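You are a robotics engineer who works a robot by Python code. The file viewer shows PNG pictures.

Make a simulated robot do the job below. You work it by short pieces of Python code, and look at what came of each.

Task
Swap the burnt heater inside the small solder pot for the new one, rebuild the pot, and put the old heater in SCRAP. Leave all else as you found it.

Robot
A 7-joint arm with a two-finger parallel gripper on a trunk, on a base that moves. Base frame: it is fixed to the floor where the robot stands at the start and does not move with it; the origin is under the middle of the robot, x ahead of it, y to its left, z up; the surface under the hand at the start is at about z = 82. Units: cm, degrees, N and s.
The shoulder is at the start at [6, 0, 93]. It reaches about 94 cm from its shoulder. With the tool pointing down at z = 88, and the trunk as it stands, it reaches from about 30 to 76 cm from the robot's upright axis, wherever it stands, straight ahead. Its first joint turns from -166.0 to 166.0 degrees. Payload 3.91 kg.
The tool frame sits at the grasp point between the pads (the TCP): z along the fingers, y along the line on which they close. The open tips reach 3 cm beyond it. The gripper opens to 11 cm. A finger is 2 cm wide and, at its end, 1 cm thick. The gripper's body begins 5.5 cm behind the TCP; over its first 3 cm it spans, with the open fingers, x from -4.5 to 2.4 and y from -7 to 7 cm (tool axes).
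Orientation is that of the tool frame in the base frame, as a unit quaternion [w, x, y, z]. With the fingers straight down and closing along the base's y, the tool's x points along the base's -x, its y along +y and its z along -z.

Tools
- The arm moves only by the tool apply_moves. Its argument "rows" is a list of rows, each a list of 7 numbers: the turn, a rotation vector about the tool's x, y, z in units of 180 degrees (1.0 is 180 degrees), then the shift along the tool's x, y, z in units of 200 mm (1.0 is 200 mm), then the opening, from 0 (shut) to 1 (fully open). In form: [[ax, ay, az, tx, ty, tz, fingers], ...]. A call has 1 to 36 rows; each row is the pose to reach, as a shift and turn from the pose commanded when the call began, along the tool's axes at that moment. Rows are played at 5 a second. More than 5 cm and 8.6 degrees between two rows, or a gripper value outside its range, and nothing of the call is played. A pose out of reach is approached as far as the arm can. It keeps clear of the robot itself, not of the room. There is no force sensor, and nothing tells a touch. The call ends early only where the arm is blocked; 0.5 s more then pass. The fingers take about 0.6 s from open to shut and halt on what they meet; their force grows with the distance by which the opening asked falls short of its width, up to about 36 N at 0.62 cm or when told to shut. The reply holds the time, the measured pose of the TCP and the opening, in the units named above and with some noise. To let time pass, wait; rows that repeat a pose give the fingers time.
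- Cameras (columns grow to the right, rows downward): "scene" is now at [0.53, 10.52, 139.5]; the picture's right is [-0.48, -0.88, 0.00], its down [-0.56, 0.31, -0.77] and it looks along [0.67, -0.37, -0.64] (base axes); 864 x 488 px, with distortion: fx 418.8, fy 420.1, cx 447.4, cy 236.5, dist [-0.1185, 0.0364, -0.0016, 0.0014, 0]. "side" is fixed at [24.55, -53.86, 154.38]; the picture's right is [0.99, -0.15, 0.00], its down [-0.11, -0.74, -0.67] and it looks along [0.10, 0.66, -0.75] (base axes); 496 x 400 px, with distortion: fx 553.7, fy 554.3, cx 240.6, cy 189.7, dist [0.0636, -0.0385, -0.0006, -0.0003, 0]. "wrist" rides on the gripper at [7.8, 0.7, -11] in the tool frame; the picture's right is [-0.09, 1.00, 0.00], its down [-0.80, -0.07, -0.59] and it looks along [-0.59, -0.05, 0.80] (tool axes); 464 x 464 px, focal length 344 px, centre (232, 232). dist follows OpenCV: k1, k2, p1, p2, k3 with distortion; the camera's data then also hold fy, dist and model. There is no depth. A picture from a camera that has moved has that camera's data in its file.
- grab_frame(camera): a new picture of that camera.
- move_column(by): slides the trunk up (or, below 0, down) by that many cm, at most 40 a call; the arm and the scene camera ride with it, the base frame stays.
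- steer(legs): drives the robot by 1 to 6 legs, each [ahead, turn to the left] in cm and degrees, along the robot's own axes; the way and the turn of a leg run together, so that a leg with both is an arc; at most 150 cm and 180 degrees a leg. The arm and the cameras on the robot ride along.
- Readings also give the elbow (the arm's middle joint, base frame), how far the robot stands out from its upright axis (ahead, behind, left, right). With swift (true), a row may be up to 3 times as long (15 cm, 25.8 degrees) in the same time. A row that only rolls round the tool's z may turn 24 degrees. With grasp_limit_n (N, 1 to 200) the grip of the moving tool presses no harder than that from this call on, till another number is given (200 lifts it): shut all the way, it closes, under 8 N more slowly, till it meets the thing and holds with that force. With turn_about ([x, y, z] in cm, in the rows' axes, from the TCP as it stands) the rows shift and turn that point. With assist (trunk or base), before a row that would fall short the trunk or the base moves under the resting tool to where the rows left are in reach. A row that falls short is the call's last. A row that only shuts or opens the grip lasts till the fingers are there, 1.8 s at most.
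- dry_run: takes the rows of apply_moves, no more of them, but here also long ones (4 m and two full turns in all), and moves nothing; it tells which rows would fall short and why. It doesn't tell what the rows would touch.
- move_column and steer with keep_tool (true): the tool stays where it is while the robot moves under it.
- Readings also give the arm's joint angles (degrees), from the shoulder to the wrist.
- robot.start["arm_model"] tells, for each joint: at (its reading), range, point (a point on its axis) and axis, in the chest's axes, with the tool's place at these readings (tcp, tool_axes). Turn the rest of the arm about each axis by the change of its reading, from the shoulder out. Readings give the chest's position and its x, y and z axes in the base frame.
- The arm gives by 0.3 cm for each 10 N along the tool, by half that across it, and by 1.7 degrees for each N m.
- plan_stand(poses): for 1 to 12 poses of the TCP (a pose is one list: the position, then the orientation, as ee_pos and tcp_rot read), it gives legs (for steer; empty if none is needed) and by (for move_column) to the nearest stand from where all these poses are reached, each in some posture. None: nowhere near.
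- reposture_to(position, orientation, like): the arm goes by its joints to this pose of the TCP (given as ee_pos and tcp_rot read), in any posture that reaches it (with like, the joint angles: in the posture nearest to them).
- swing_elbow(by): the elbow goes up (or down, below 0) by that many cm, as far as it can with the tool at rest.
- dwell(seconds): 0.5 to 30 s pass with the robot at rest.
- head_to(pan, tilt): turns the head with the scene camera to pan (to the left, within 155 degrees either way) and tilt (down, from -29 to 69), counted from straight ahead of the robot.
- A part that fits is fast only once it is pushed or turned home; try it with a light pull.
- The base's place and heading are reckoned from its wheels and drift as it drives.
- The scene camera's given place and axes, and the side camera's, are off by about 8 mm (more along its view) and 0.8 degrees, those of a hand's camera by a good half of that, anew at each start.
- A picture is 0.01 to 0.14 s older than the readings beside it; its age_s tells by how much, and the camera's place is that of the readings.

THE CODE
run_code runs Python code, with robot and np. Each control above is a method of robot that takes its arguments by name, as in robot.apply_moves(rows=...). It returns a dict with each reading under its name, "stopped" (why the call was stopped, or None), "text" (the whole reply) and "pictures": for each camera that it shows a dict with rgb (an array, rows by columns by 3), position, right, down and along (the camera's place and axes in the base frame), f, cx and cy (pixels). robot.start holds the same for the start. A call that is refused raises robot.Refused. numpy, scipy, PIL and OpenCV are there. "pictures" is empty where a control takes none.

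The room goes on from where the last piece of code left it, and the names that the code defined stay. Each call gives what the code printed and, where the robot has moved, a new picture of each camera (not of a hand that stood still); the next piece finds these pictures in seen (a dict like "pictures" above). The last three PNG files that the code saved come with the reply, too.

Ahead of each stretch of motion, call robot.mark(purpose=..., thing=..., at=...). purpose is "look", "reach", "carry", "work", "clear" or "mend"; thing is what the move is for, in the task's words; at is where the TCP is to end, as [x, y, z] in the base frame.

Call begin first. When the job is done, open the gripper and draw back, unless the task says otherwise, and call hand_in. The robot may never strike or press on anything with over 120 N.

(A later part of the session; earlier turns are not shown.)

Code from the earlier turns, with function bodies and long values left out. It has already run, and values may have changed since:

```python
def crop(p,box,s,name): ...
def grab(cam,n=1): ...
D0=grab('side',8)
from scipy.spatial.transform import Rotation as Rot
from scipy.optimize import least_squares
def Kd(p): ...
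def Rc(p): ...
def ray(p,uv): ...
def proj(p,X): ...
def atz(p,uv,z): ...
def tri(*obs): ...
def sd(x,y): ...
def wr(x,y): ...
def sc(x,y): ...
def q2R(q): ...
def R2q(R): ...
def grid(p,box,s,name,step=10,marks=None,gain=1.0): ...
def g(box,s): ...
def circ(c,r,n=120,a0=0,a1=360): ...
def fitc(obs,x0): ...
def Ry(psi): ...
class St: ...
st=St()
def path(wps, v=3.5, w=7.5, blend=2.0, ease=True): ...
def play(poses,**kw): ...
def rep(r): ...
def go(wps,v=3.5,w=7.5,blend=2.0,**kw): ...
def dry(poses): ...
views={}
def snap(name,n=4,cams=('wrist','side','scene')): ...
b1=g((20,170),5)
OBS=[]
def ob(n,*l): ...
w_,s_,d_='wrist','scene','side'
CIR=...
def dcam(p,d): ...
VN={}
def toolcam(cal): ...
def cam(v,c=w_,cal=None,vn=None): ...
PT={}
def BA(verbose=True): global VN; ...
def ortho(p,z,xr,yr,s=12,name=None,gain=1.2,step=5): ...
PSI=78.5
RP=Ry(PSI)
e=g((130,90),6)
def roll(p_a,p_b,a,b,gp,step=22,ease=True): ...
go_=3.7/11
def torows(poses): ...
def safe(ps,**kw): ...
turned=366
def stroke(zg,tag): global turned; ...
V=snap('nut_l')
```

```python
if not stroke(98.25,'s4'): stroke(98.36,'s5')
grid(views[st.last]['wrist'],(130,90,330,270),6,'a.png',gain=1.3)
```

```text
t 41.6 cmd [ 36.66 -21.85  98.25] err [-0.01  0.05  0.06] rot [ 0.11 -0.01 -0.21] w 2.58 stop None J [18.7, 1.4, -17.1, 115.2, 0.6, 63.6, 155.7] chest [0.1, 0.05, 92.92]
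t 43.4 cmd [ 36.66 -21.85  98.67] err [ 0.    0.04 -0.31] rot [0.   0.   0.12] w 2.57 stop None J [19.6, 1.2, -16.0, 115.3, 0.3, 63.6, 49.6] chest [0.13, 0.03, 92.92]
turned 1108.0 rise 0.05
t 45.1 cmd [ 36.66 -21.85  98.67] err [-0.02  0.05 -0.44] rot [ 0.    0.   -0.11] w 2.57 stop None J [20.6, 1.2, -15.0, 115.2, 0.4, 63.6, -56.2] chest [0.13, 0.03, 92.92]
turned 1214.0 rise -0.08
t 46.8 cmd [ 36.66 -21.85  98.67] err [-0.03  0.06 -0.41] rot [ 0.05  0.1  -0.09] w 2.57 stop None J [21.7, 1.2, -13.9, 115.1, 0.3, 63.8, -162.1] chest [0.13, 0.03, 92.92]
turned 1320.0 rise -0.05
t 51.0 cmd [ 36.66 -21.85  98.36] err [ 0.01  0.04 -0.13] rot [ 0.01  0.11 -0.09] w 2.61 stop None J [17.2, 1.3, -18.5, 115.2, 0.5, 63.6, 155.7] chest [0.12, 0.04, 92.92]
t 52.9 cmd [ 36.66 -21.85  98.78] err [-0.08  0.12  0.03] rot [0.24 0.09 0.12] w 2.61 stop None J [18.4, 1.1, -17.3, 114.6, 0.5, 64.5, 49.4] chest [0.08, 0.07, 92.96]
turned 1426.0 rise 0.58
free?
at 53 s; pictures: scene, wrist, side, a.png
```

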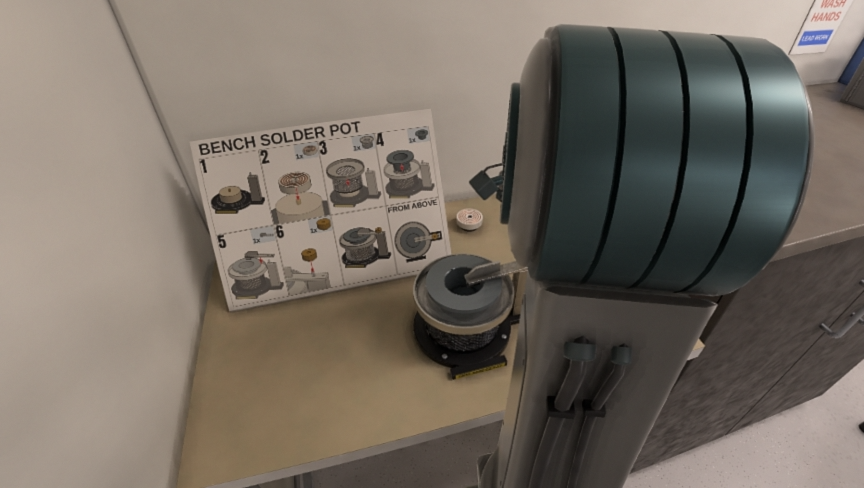

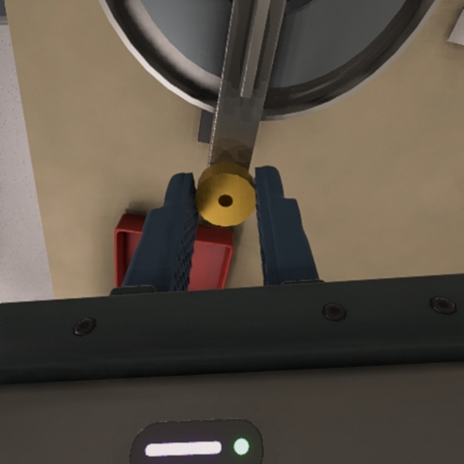

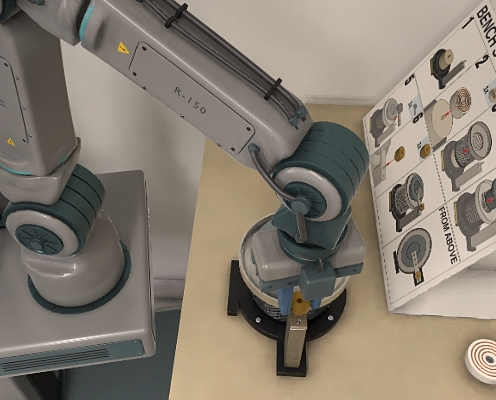

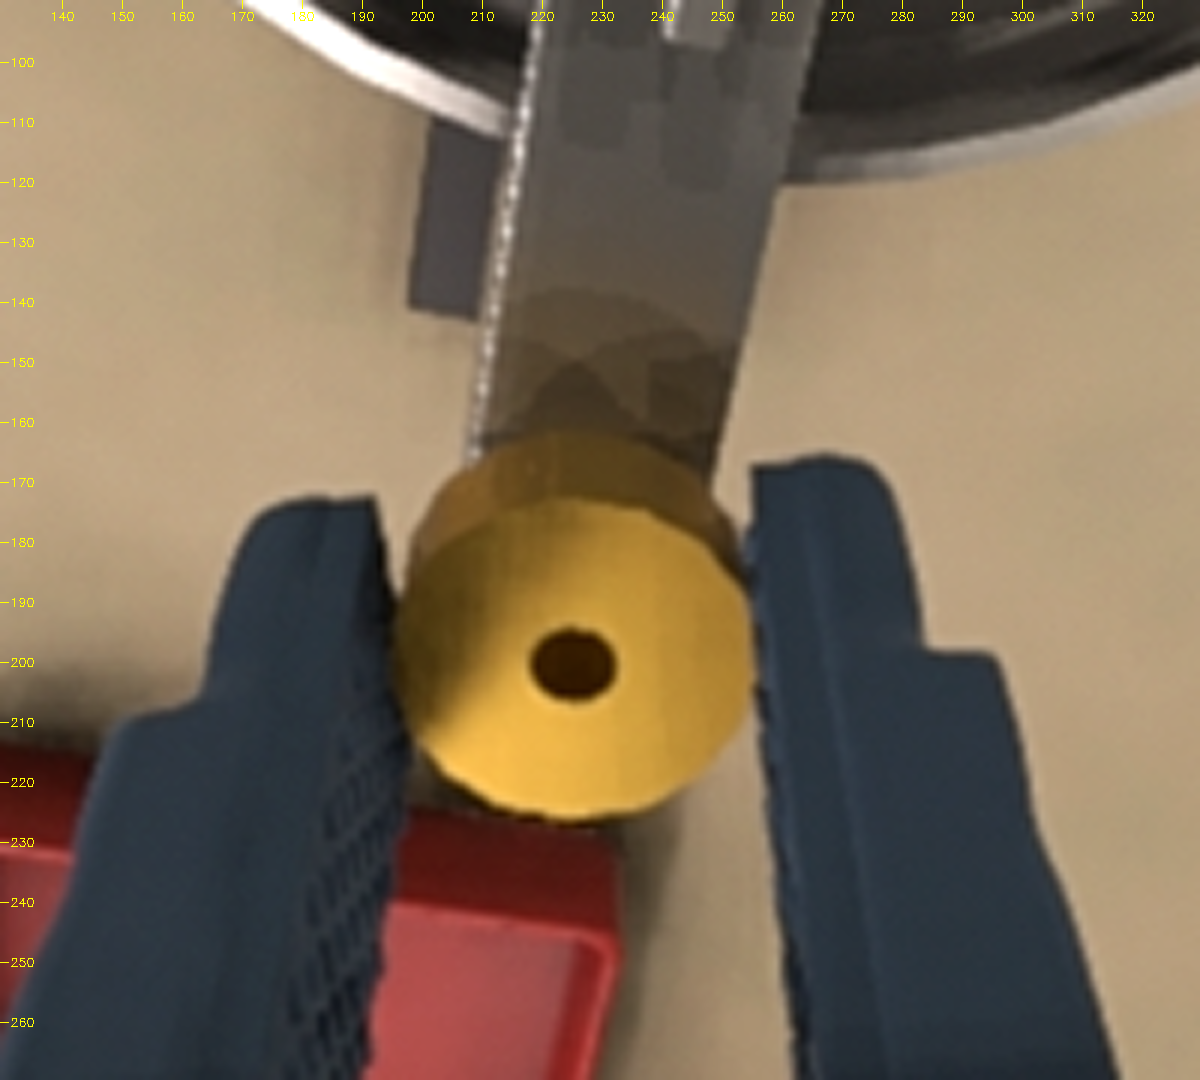

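```python
NUTP=np.array([45.5,-31.0,85.4]); PSN=10.0
robot.mark(purpose='carry',thing='brass thumb nut',at=NUTP.tolist())
ps=path([([36.66,-21.83,101.0],None,None,1.5),([43.5,-28.5,100.0],Ry(-40),None),([45.5,-31,94],Ry(-8),None),(NUTP+[0,0,1.5],Ry(PSN),None,2.8)])
print(len(ps)); r=safe(ps); V=snap('nut_a')
grid(V['wrist'],(0,0,464,320),3,'a.png',gain=1.2,step=20)
```

```text
16
t 56.6 cmd [ 45.5 -31.   86.9] err [-0.02  0.12 -0.11] rot [-0.1  -0.12  0.21] w 2.61 stop None J [37.4, 25.7, -0.8, 101.7, 0.3, 52.3, -48.5] chest [0.1, 0.04, 92.88]
at 57 s; pictures: scene, wrist, side, a.png
```

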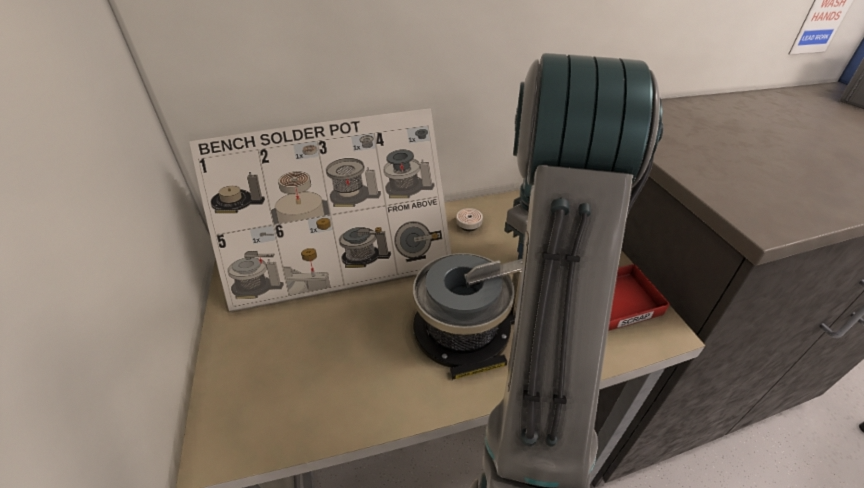

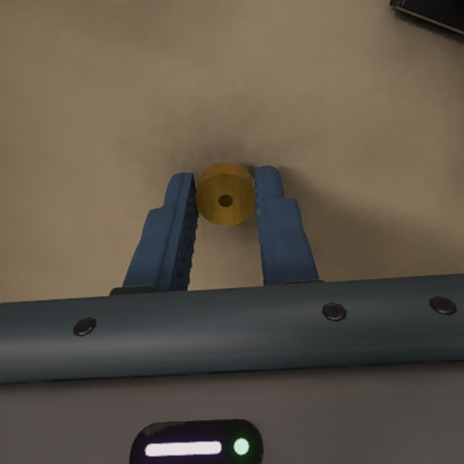

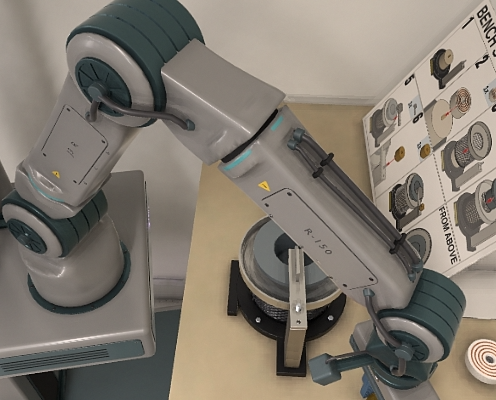

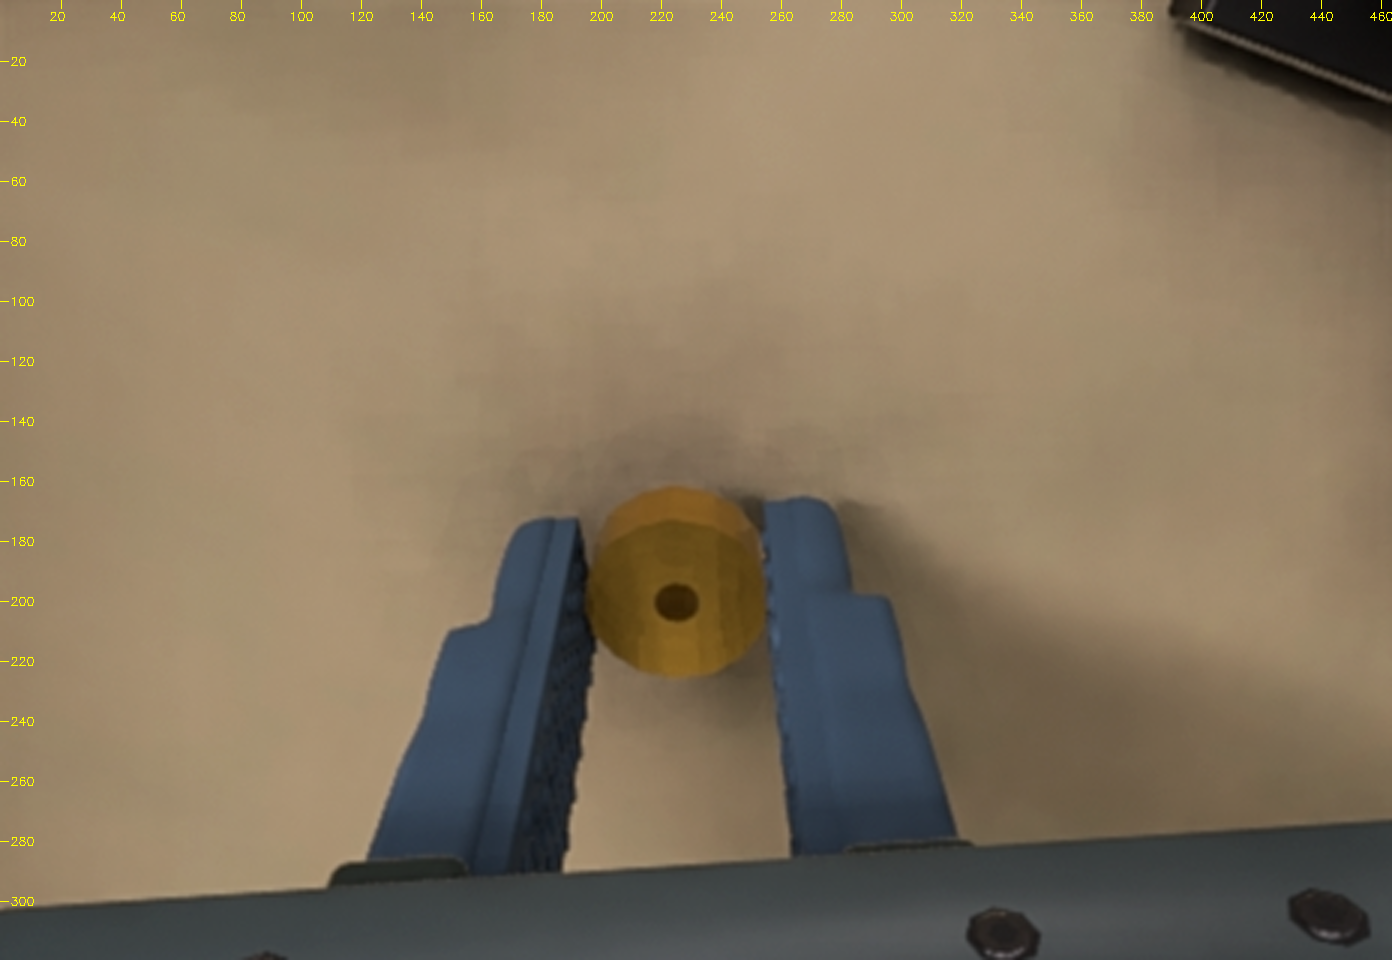

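```python
r=go([([45.5,-31,85.1],None,None,0.8)]); V=snap('nut_d')
grid(V['wrist'],(130,90,330,270),6,'a.png',gain=1.3)
grid(V['side'],(220,220,420,400),6,'b.png',gain=1.1)
```

```text
t 57.5 cmd [ 45.5 -31.   85.1] err [-0.05  0.02  0.36] rot [-0.32 -0.26 -0.02] w 2.61 stop None J [37.4, 26.8, -0.8, 102.3, 0.4, 50.5, -48.4] chest [-0.06, 0.08, 92.92]
at 58 s; pictures: scene, wrist, side, a.png, b.png
```

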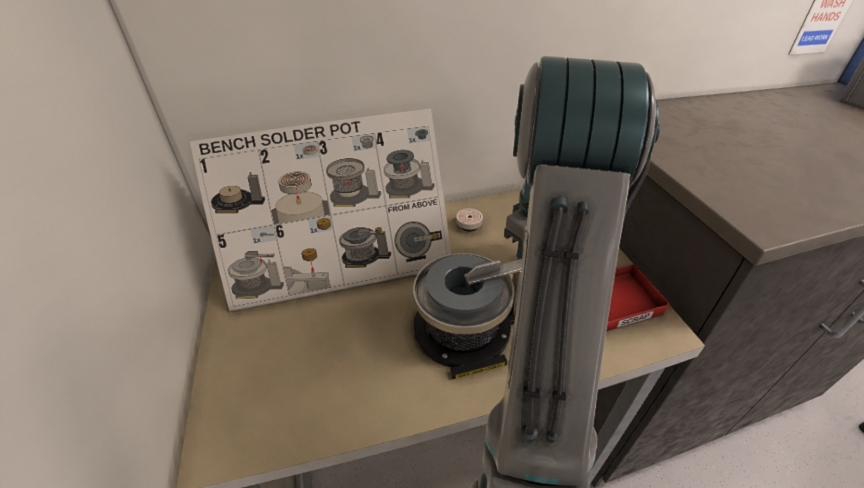

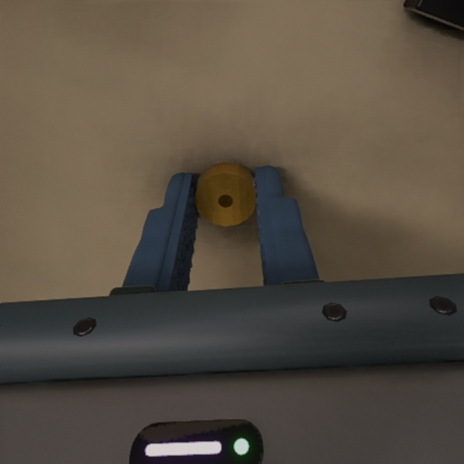

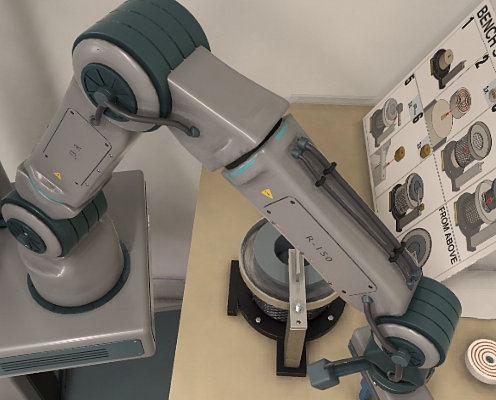

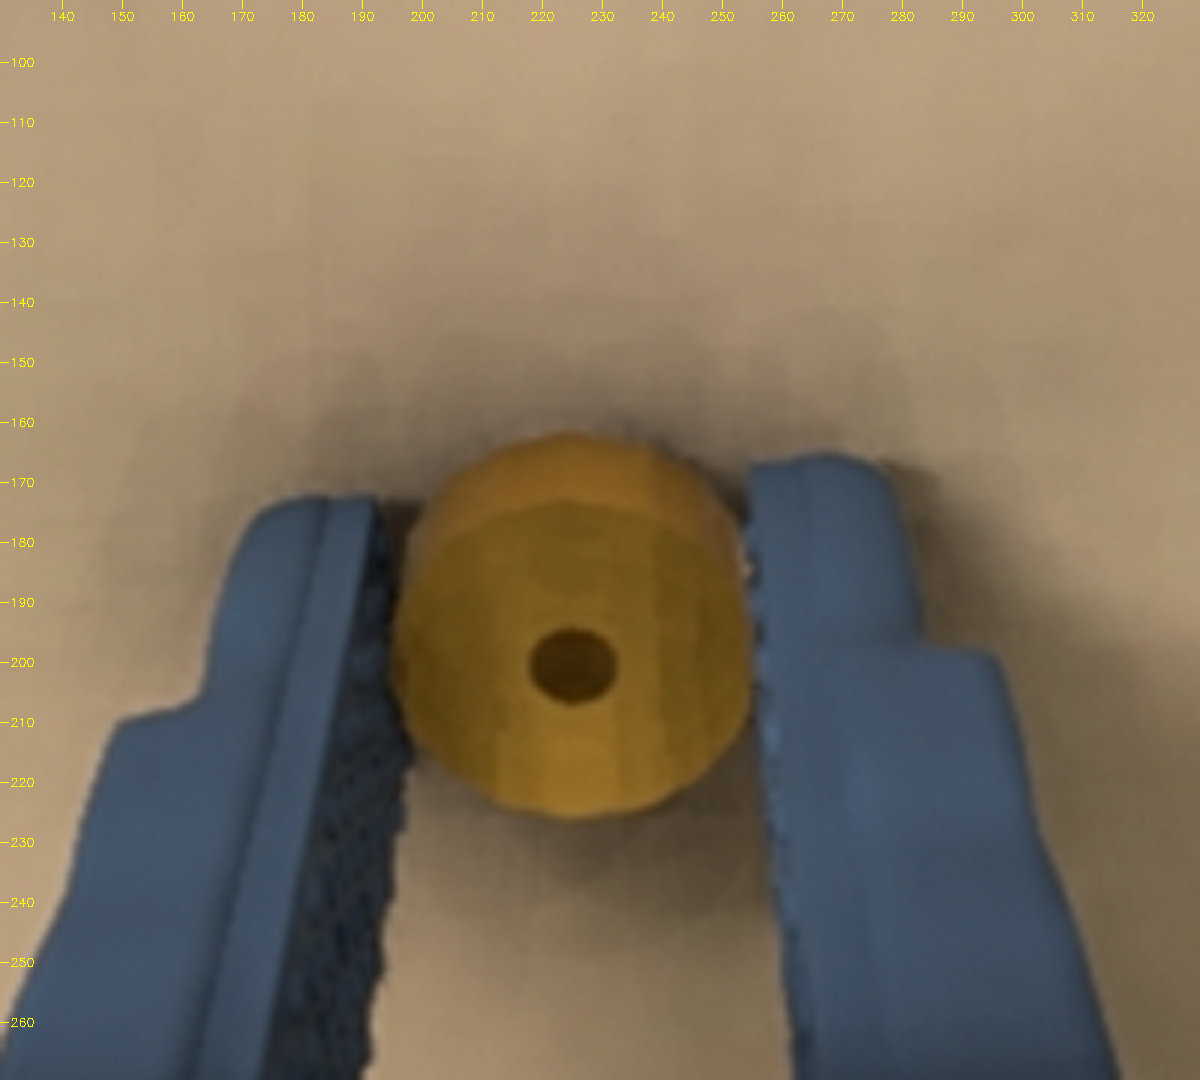

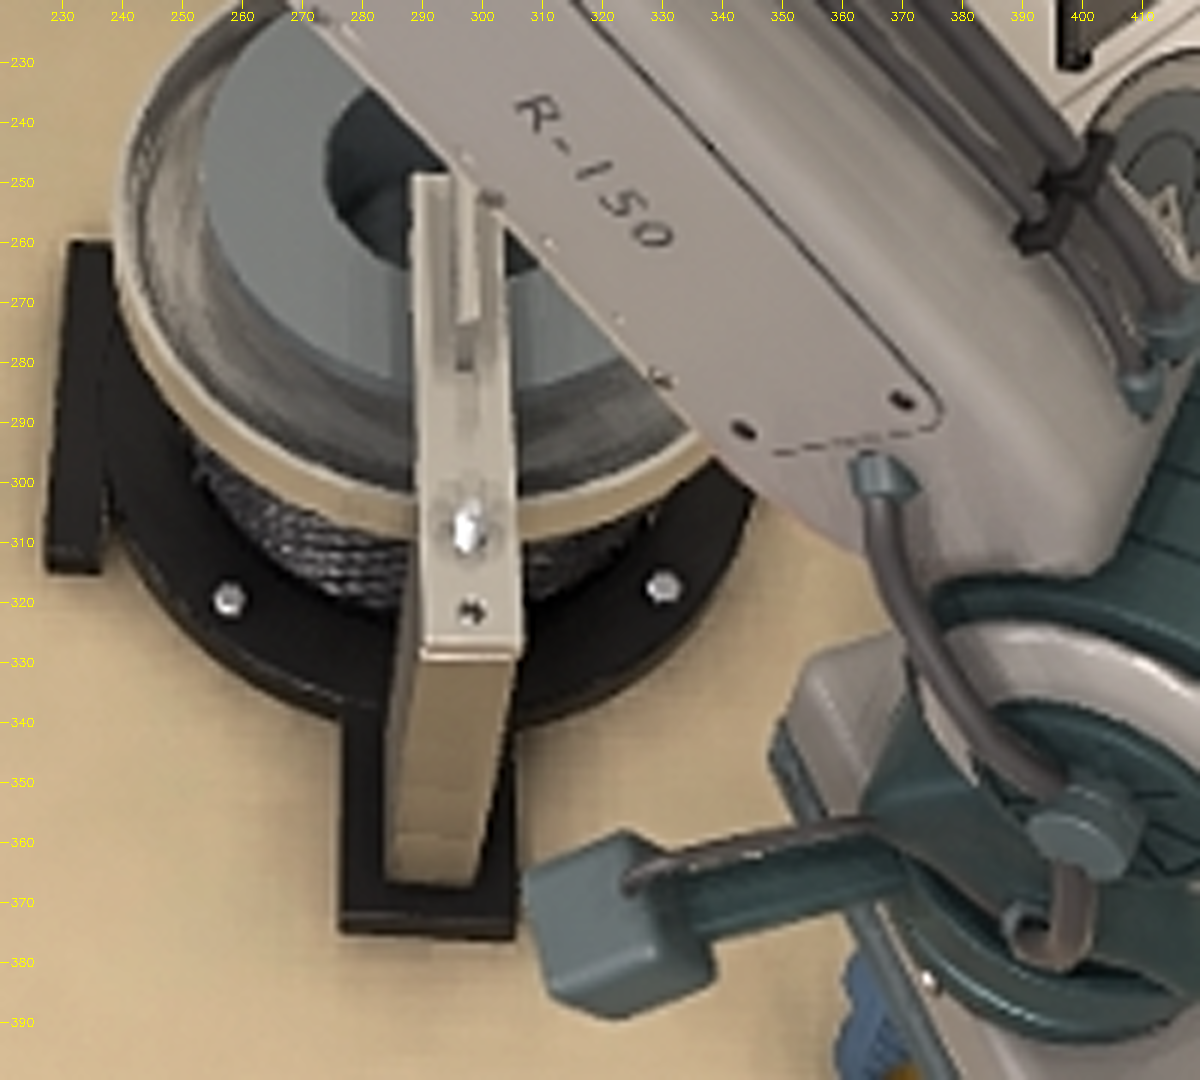

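```python
U=np.array([np.cos(np.radians(PSI)),np.sin(np.radians(PSI)),0]); Vx=np.array([U[1],-U[0],0])
G_scr=np.array([37.73,-16.70,97.6])
robot.mark(purpose='clear',thing='brass thumb nut',at=[45.5,-31,89])
ps=[(np.array([45.5,-31,85.5]),Ry(PSN),4.2/11)]
r=play(ps); V=snap('nut_rel',2)
robot.mark(purpose='reach',thing='scraper arm of the solder pot',at=(G_scr+[0,0,3]).tolist())
ps=path([([45.5,-31,89],None,None,2.5),([45,-30,99],Ry(28),None),([41.5,-23.5,102.5],Ry(55),3.0),(G_scr+[0,0,3],RP,2.4)])
r=safe(ps); V=snap('scr_a')
grid(V['wrist'],(130,0,330,260),5,'a.png',gain=1.3)
grid(views['nut_rel']['wrist'],(130,90,330,270),4,'b.png',gain=1.3)
```

```text
t 58.4 cmd [ 45.5 -31.   85.5] err [0.02 0.17 0.03] rot [-0.13  0.22 -0.02] w 4.2 stop None J [37.3, 27.1, -0.9, 102.0, 0.3, 51.0, -48.3] chest [0.03, 0.02, 92.73]
t 61.7 cmd [ 37.73 -16.7  100.6 ] err [-0.12  0.19 -0.06] rot [-0.16  0.02  0.14] w 2.38 stop None J [37.2, -2.7, 9.1, 115.4, 0.5, 67.2, -106.9] chest [0.01, 0.03, 92.73]
at 62 s; pictures: scene, wrist, side, a.png, b.png
```

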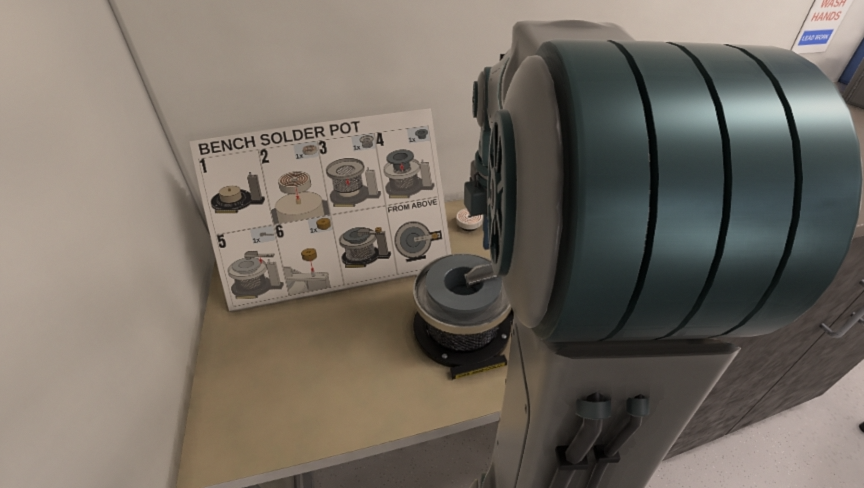

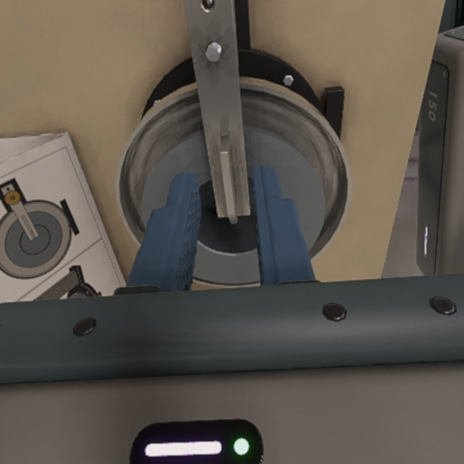

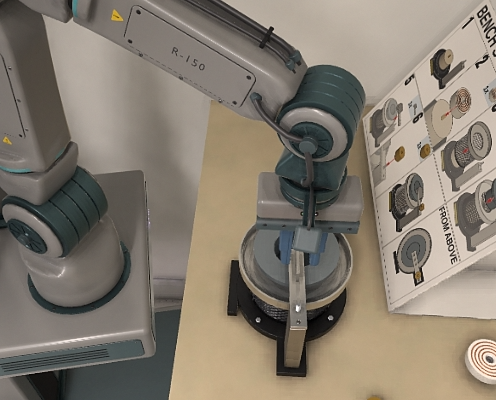

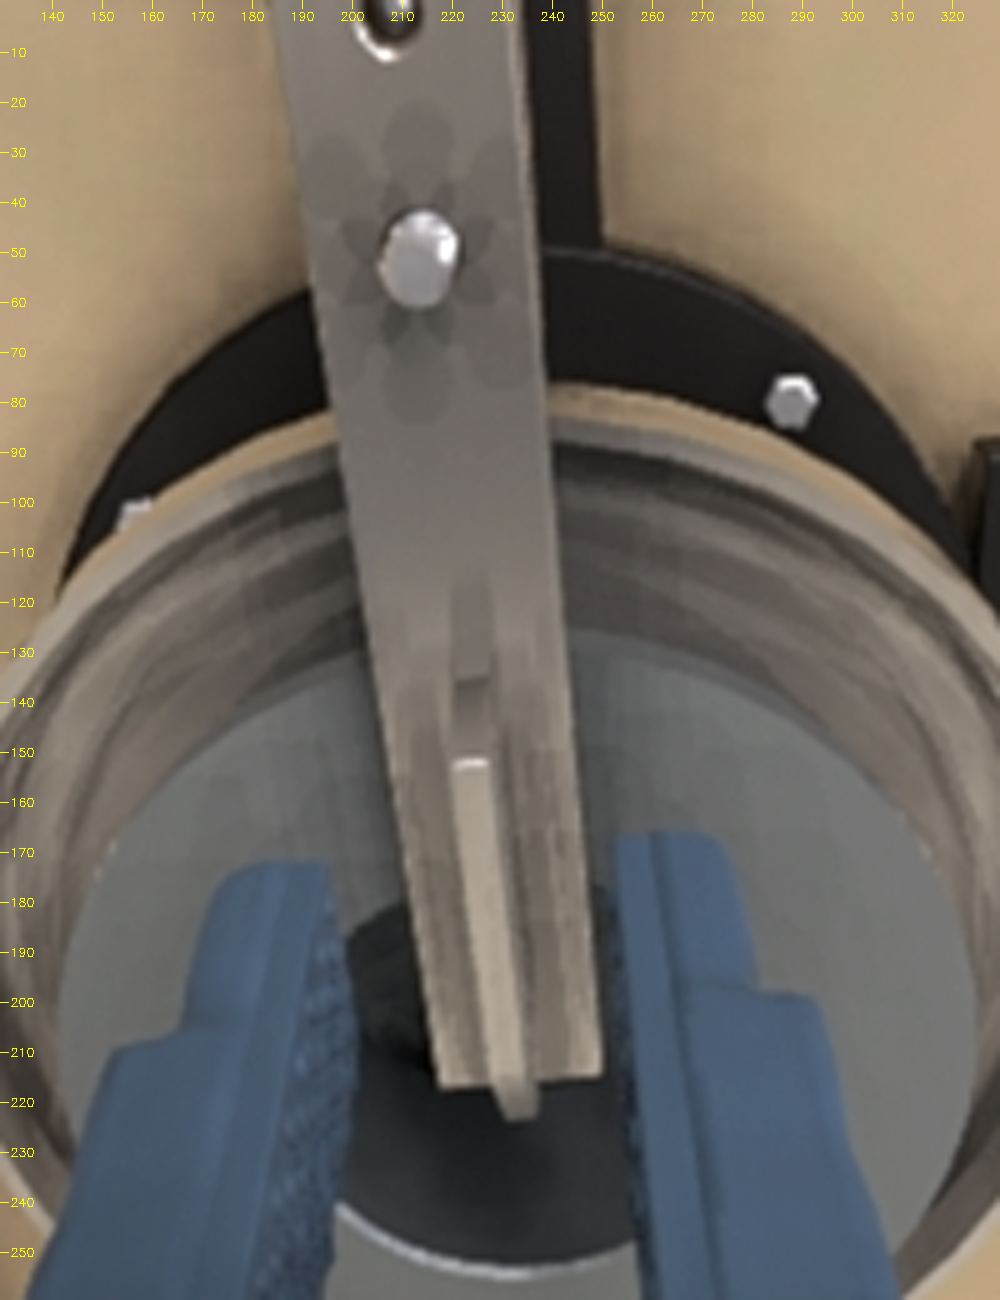

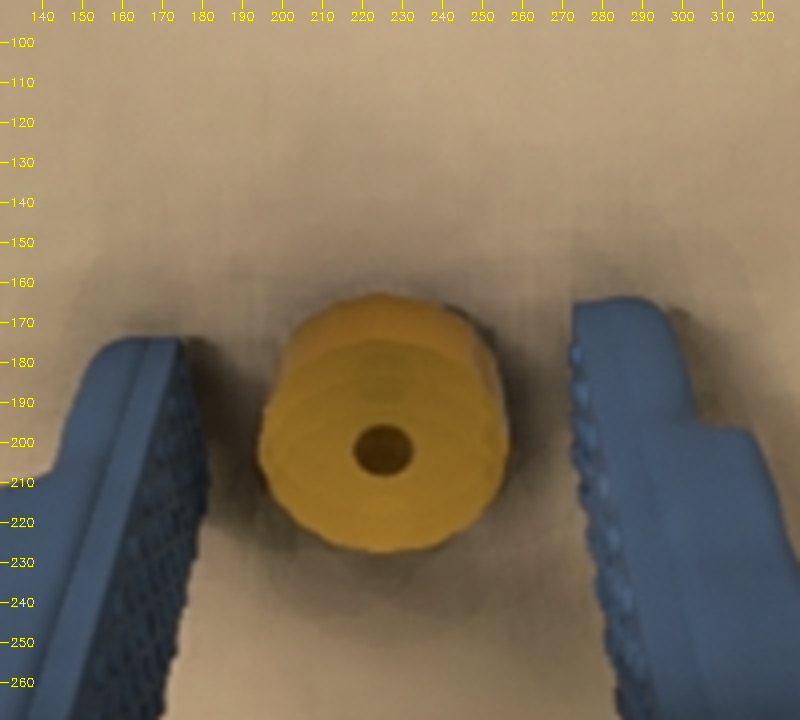

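```python
f5=g((130,0),5)
ob('scrN',('scr_a',w_,f5(791,404)))
ob('stud',('scr_a',w_,f5(415,271)),('nut_d',d_,g((220,220),6)(468,513)))
CIR['rim'].append(('scr_a',w_,[f5(*a) for a in [(330,441),(560,418),(150,537),(800,484),(940,594),(40,650)]]))
grid(V['wrist'],(0,110,360,300),4,'a.png',gain=1.3)
grid(V['side'],(275,235,325,335),12,'b.png',gain=1.0)
grid(D0,(275,235,325,335),12,'c.png',gain=1.0)
```

```text
at 62 s; pictures: a.png, b.png, c.png
```

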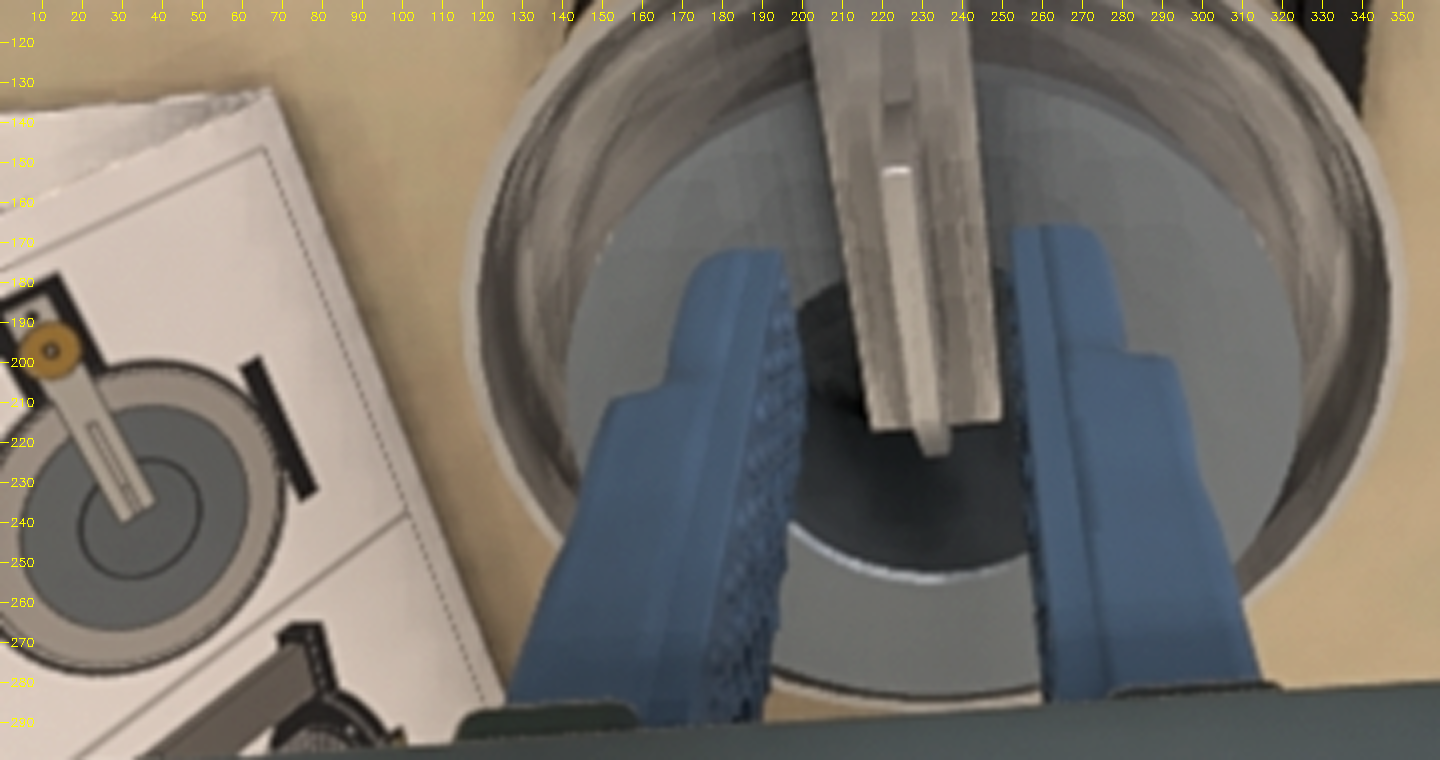

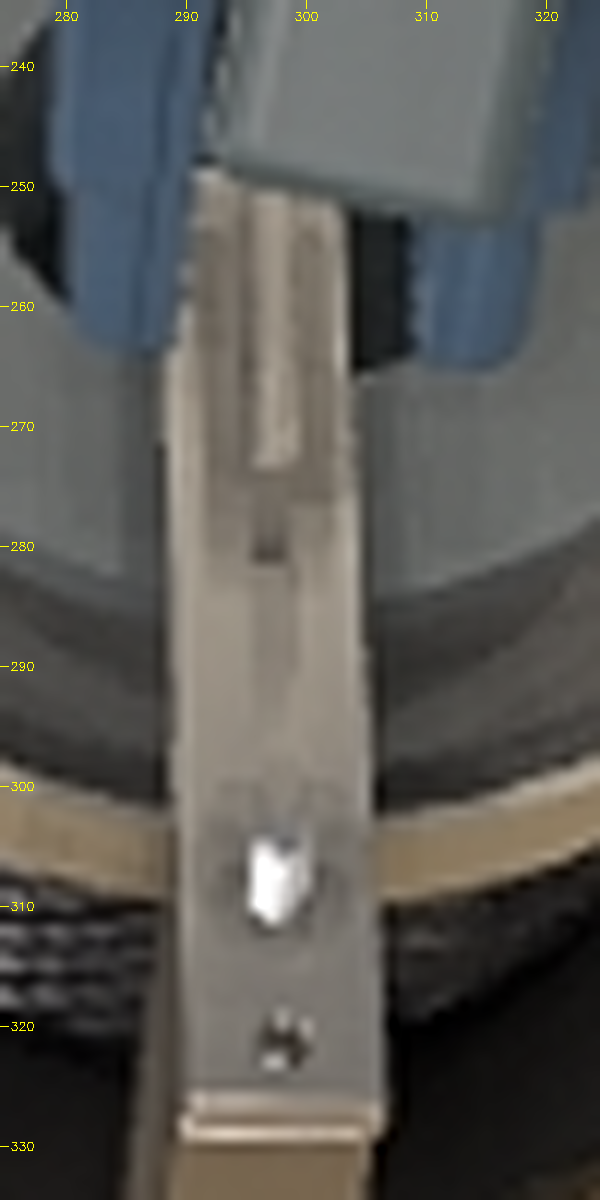

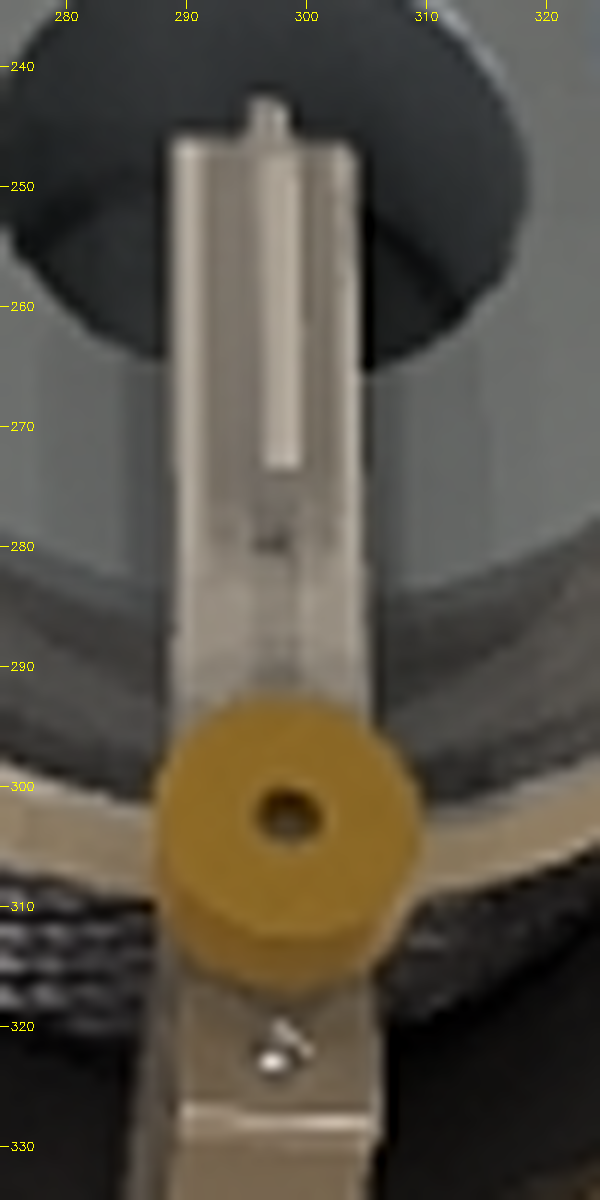

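```python
h4=g((0,110),4); k12=g((275,235),12)
ob('cnut',('scr_a',w_,h4(51,351)));ob('ccor',('scr_a',w_,h4(264,146)));ob('cbar',('scr_a',w_,h4(259,355)))
CIR['rim'].append(('scr_a',w_,[h4(*a) for a in [(461,300),(490,460),(550,550),(1407,290),(1375,450),(1250,600),(930,711),(505,130),(1360,115)]]))
CIR['fl'].append(('scr_a',w_,[h4(*a) for a in [(568,390),(605,240),(1301,380),(1250,215),(1270,515),(930,694),(800,680)]]))
CIR['bore'].append(('scr_a',w_,[h4(*a) for a in [(930,576),(800,528),(1020,560),(830,288)]]))
OBS[:]=[o for o in OBS if o[0]!='stud']
ob('stud',('scr_a',w_,f5(415,271)),('scr_a',d_,k12(278,862)))
ob('tipN2',('scr_a',w_,f5(602,1074)),('nut_d',d_,g((220,220),6)(412,173)))
ob('finB2',('scr_a',w_,f5(470,762)),('scr_a',d_,k12(277,468)))
ob('finb2',('scr_a',w_,f5(471,679)),('scr_a',d_,k12(270,562)))
ob('finb',('1',w_,b1(1039,177)),('0',d_,k12(272,552)),('nut_g',w_,e(622,969)))
BA()
```

```text
fl scr_a wrist [-1.45 -0.05 -0.8   1.   -0.09 -0.83  1.72]
   rim 0 side [ 0.19  0.31  0.09 -0.66 -2.18  1.14  1.01 -1.36]
   rim scr_a wrist [ 0.41  0.22 -1.21 -0.37 -2.32 -2.46]
   rim scr_a wrist [-0.35  1.35  1.13  0.53  0.31 -1.87 -0.89 -0.16  1.45]
cost 63.69199810599715 341 cal {'wrist': array([ 0.36, -0.03, -0.03,  0.26,  0.06, -0.12]), 'scene': array([-0.07,  0.16,  0.14,  0.29,  0.62,  0.42]), 'side': array([ 0.05,  0.12, -0.48,  0.35, -0.21,  0.07])} sd [0.05 0.06 0.09 0.16 0.16 0.13] fing [0.94 3.   0.08]
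0 [-0.02  0.04 -0.03 -0.04  0.1   0.01]
1 [ 0.05  0.03  0.    0.06  0.   -0.01]
nut_g [-0.09 -0.01  0.    0.02  0.06  0.04]
scr_a [ 0.04 -0.1   0.03  0.01 -0.08 -0.05]
cbar [ 54.13 -13.02  84.96] [0.16 0.12 0.25]
ccor [ 52.35 -16.87  83.2 ] [0.17 0.1  0.3 ]
cnut [ 55.59 -15.68  88.31] [0.17 0.1  0.22]
endF [ 37.08 -24.45  94.38] [0.04 0.04 0.14]
endN [ 35.17 -24.04  94.34] [0.04 0.04 0.14]
finB [ 37.45 -17.84  96.13] [0.04 0.06 0.14]
finB2 [ 37.56 -17.38  95.25] [0.08 0.19 0.41]
finT [ 38.5  -12.62  95.12] [0.06 0.11 0.18]
finb [ 37.48 -17.75  94.18] [0.07 0.19 0.29]
finb2 [ 37.45 -17.79  94.09] [0.07 0.15 0.36]
footF [ 37.87 -25.29  82.41] [0.08 0.09 0.39]
footN [ 34.09 -24.43  82.01] [0.07 0.09 0.39]
heat [ 61.94 -27.26  84.59] [0.22 0.09 0.27]
lab [ 28.77 -14.67  83.16] [0.08 0.11 0.24]
nut [ 36.63 -21.83  95.94] [0.04 0.05 0.13]
pinhole [ 36.28 -23.57  94.44] [0.04 0.04 0.14]
postF [ 37.08 -24.35  83.46] [0.07 0.1  0.39]
postN [ 35.17 -23.93  83.37] [0.07 0.1  0.39]
scrF [ 43.05 -18.02  83.74] [0.2  0.26 0.59]
scrN [ 32.88 -16.74  83.5 ] [0.06 0.09 0.22]
stud [ 36.72 -21.68  94.78] [0.05 0.07 0.23]
tipF [ 39.51 -12.77  94.27] [0.07 0.11 0.19]
tipN [ 37.49 -12.53  94.51] [0.06 0.11 0.19]
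tipN2 [ 37.37 -12.76  94.3 ] [0.15 0.64 0.96]
bore [ 38.56 -12.27  93.43   3.  ]
fl [ 38.59 -12.27  93.52   5.79]
rim [ 38.61 -12.26  92.04   7.72]
nuttop [ 36.63 -21.82  95.93   1.33]
at 62 s; pictures: none, as the robot has not moved
```

```python
OBS[:]=[o for o in OBS if o[0] not in('stud','tipN2','finB2','finb2')]
STUD=np.array([36.63,-21.83,94.4])
def uvw(X): X=np.array(X)-STUD; return np.array([X@U,X@Vx,X[2]])
for n in ('endF','endN','pinhole','finb','finB','finT','tipF','tipN'): print(n,uvw(PT[n]))
cw=cam('scr_a'); cd=cam('scr_a',d_)
obs=[('tipN',cw,f5(602,1074)),('tipF',cw,f5(439,1088)),('finB',cw,f5(470,762)),('finb',cw,f5(471,679)),('finT',cw,f5(522,1120)),('pinhole',cw,f5(389,18)),
     ('tipN',cd,g((220,220),6)(412,173)),('finB',cd,k12(277,468)),('finb',cd,k12(270,562)),('endN',cd,k12(187,1098)),('endF',cd,k12(384,1104)),('pinhole',cd,k12(284,1040))]
def tf(x,X):
    R=Rot.from_rotvec(np.radians(x[3]*U+x[4]*Vx+x[5]*np.array([0,0,1]))).as_matrix(); return STUD+R@(X-STUD)+x[0]*U+x[1]*Vx+[0,0,x[2]]
s=least_squares(lambda x:np.r_[np.concatenate([proj(c,tf(x,PT[n]))[0]-uv for n,c,uv in obs]),x[:2]/.1,x[3]/1],np.zeros(6)); print(s.x,s.fun)
print('fin back',tf(s.x,PT['finB']),tf(s.x,PT['finb']),'tip',tf(s.x,PT['tipN']),'finT',tf(s.x,PT['finT']))
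print('true tcp',views['scr_a']['pm']+VN['scr_a'][:3],views['scr_a']['p'])
print('stud top',[ (z,uvw(atz(cw,f5(415,271),z))) for z in (95,95.3,95.6)])
```

```text
endF [-2.48  0.96 -0.02]
endN [-2.46 -0.99 -0.06]
pinhole [-1.78  0.01  0.04]
finb [ 4.17  0.02 -0.22]
finB [4.07 0.01 1.73]
finT [ 9.4  -0.01  0.72]
tipF [ 9.45  1.02 -0.13]
tipN [ 9.29 -1.02  0.11]
[ 0.08  0.03  0.03 -0.2  -4.13  0.56] [-0.07  0.07  0.18 -0.26 -0.13 -0.21 -0.04  0.45 -0.1  -0.1   0.22 -0.39 -0.26 -0.03  0.2  -0.84 -0.26  0.13  0.01  0.14  0.13  0.3   0.19 -0.15  0.79  0.27
 -0.2 ]
fin back [ 37.47 -17.65  95.86] [ 37.48 -17.7   93.9 ] tip [ 37.43 -12.47  93.86] finT [ 38.45 -12.5   94.47]
true tcp [ 37.65 -16.61 100.57] [ 37.73 -16.7  100.6 ]
stud top [(95, array([0.13, 0.05, 0.6 ])), (95.3, array([0.08, 0.03, 0.9 ])), (95.6, array([0.04, 0.01, 1.2 ]))]
at 62 s; pictures: none, as the robot has not moved
```

```python
Z=np.array([0,0,1.])
def tilt(deg,ax=Vx): return Rot.from_rotvec(np.radians(deg)*np.array(ax)).as_matrix()
RS=tilt(-4.0)@Ry(79.0)
tip=np.array([37.75,-16.66,94.38]); G_scr=tip-3*RS[:,2]; print(G_scr)
robot.mark(purpose='reach',thing='scraper arm of the solder pot',at=G_scr.tolist())
ps=path([(G_scr,RS,1.8,1.5)])+[(G_scr,RS,0.0)]
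r=safe(ps,grasp_limit_n=200); V=snap('scr_g')
grid(V['wrist'],(130,0,330,280),5,'a.png',gain=1.3)
```

```text
[ 37.79 -16.45  97.37]
t 63.4 cmd [ 37.79 -16.45  97.37] err [ 0.01  0.11 -0.07] rot [0.02 0.15 0.19] w 0.32 stop None J [35.8, -1.5, 10.4, 119.8, -4.0, 60.8, -102.5] chest [0.02, 0.03, 92.73]
at 63 s; pictures: scene, wrist, side, a.png
```

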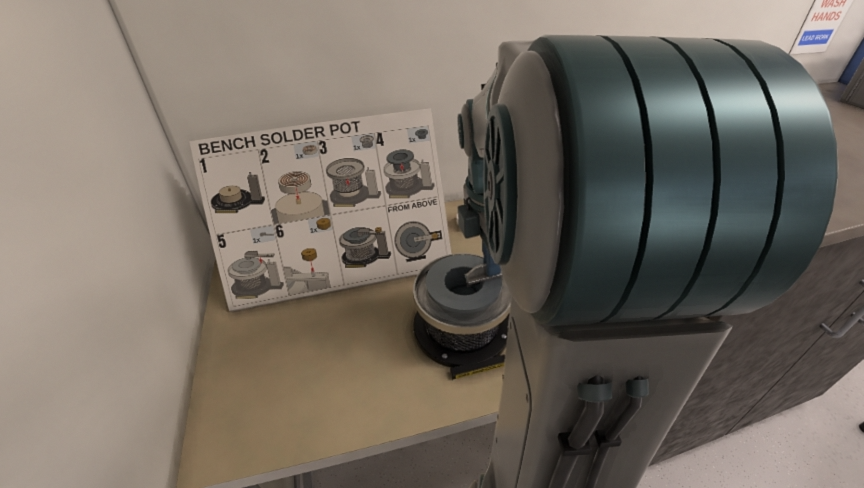

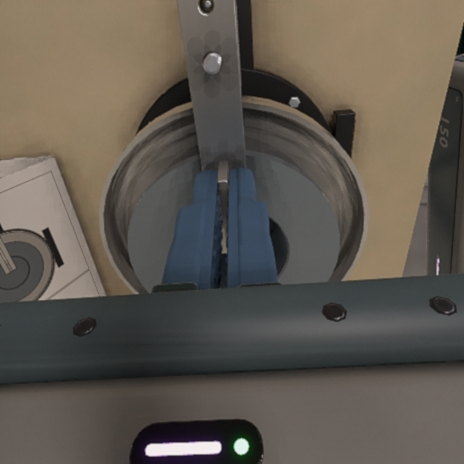

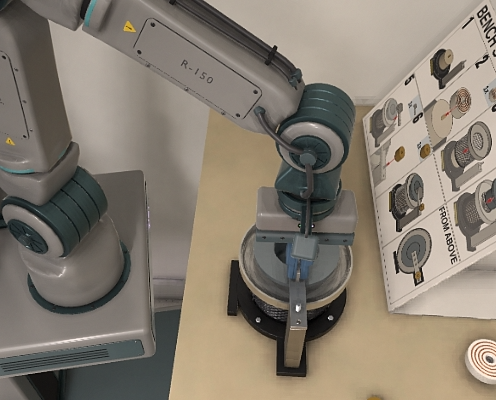

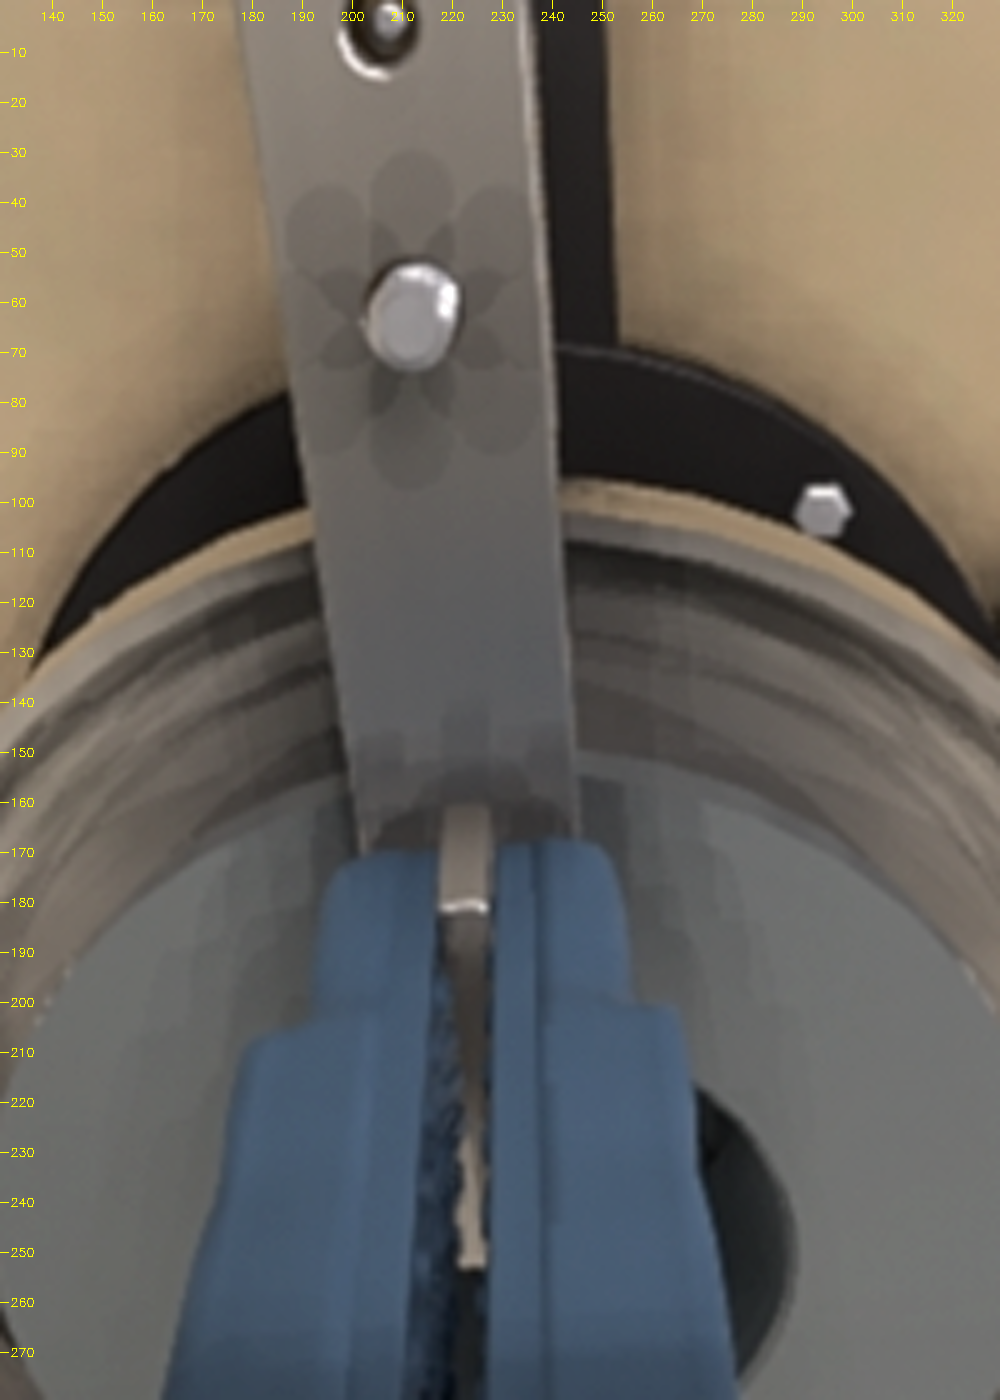

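```python
piv=np.array([36.71,-21.91,94.35])
def scr_pose(a,h): return (piv+tilt(a)@(G_scr-piv)+h*Z, tilt(a)@RS, 0.0)
ps=[scr_pose(1.2,0.05),scr_pose(3,0.2),scr_pose(4,0.5),scr_pose(4,0.95),scr_pose(4,1.45),scr_pose(4,1.8)]
robot.mark(purpose='work',thing='scraper arm: lift it off its stud',at=ps[-1][0].tolist())
r=safe(ps); V=snap('scr_up',6)
grid(V['wrist'],(160,0,280,200),7,'a.png',gain=1.3)
grid(V['scene'],(440,230,520,300),10,'b.png',gain=1.5)
```

```text
t 64.9 cmd [ 37.75 -16.67  99.55] err [-0.07  0.19 -0.1 ] rot [-0.    0.   -0.03] w 0.32 stop None J [36.7, -2.1, 8.8, 116.6, 0.4, 65.5, -107.1] chest [0.03, 0.02, 92.73]
at 65 s; pictures: scene, wrist, side, a.png, b.png
```

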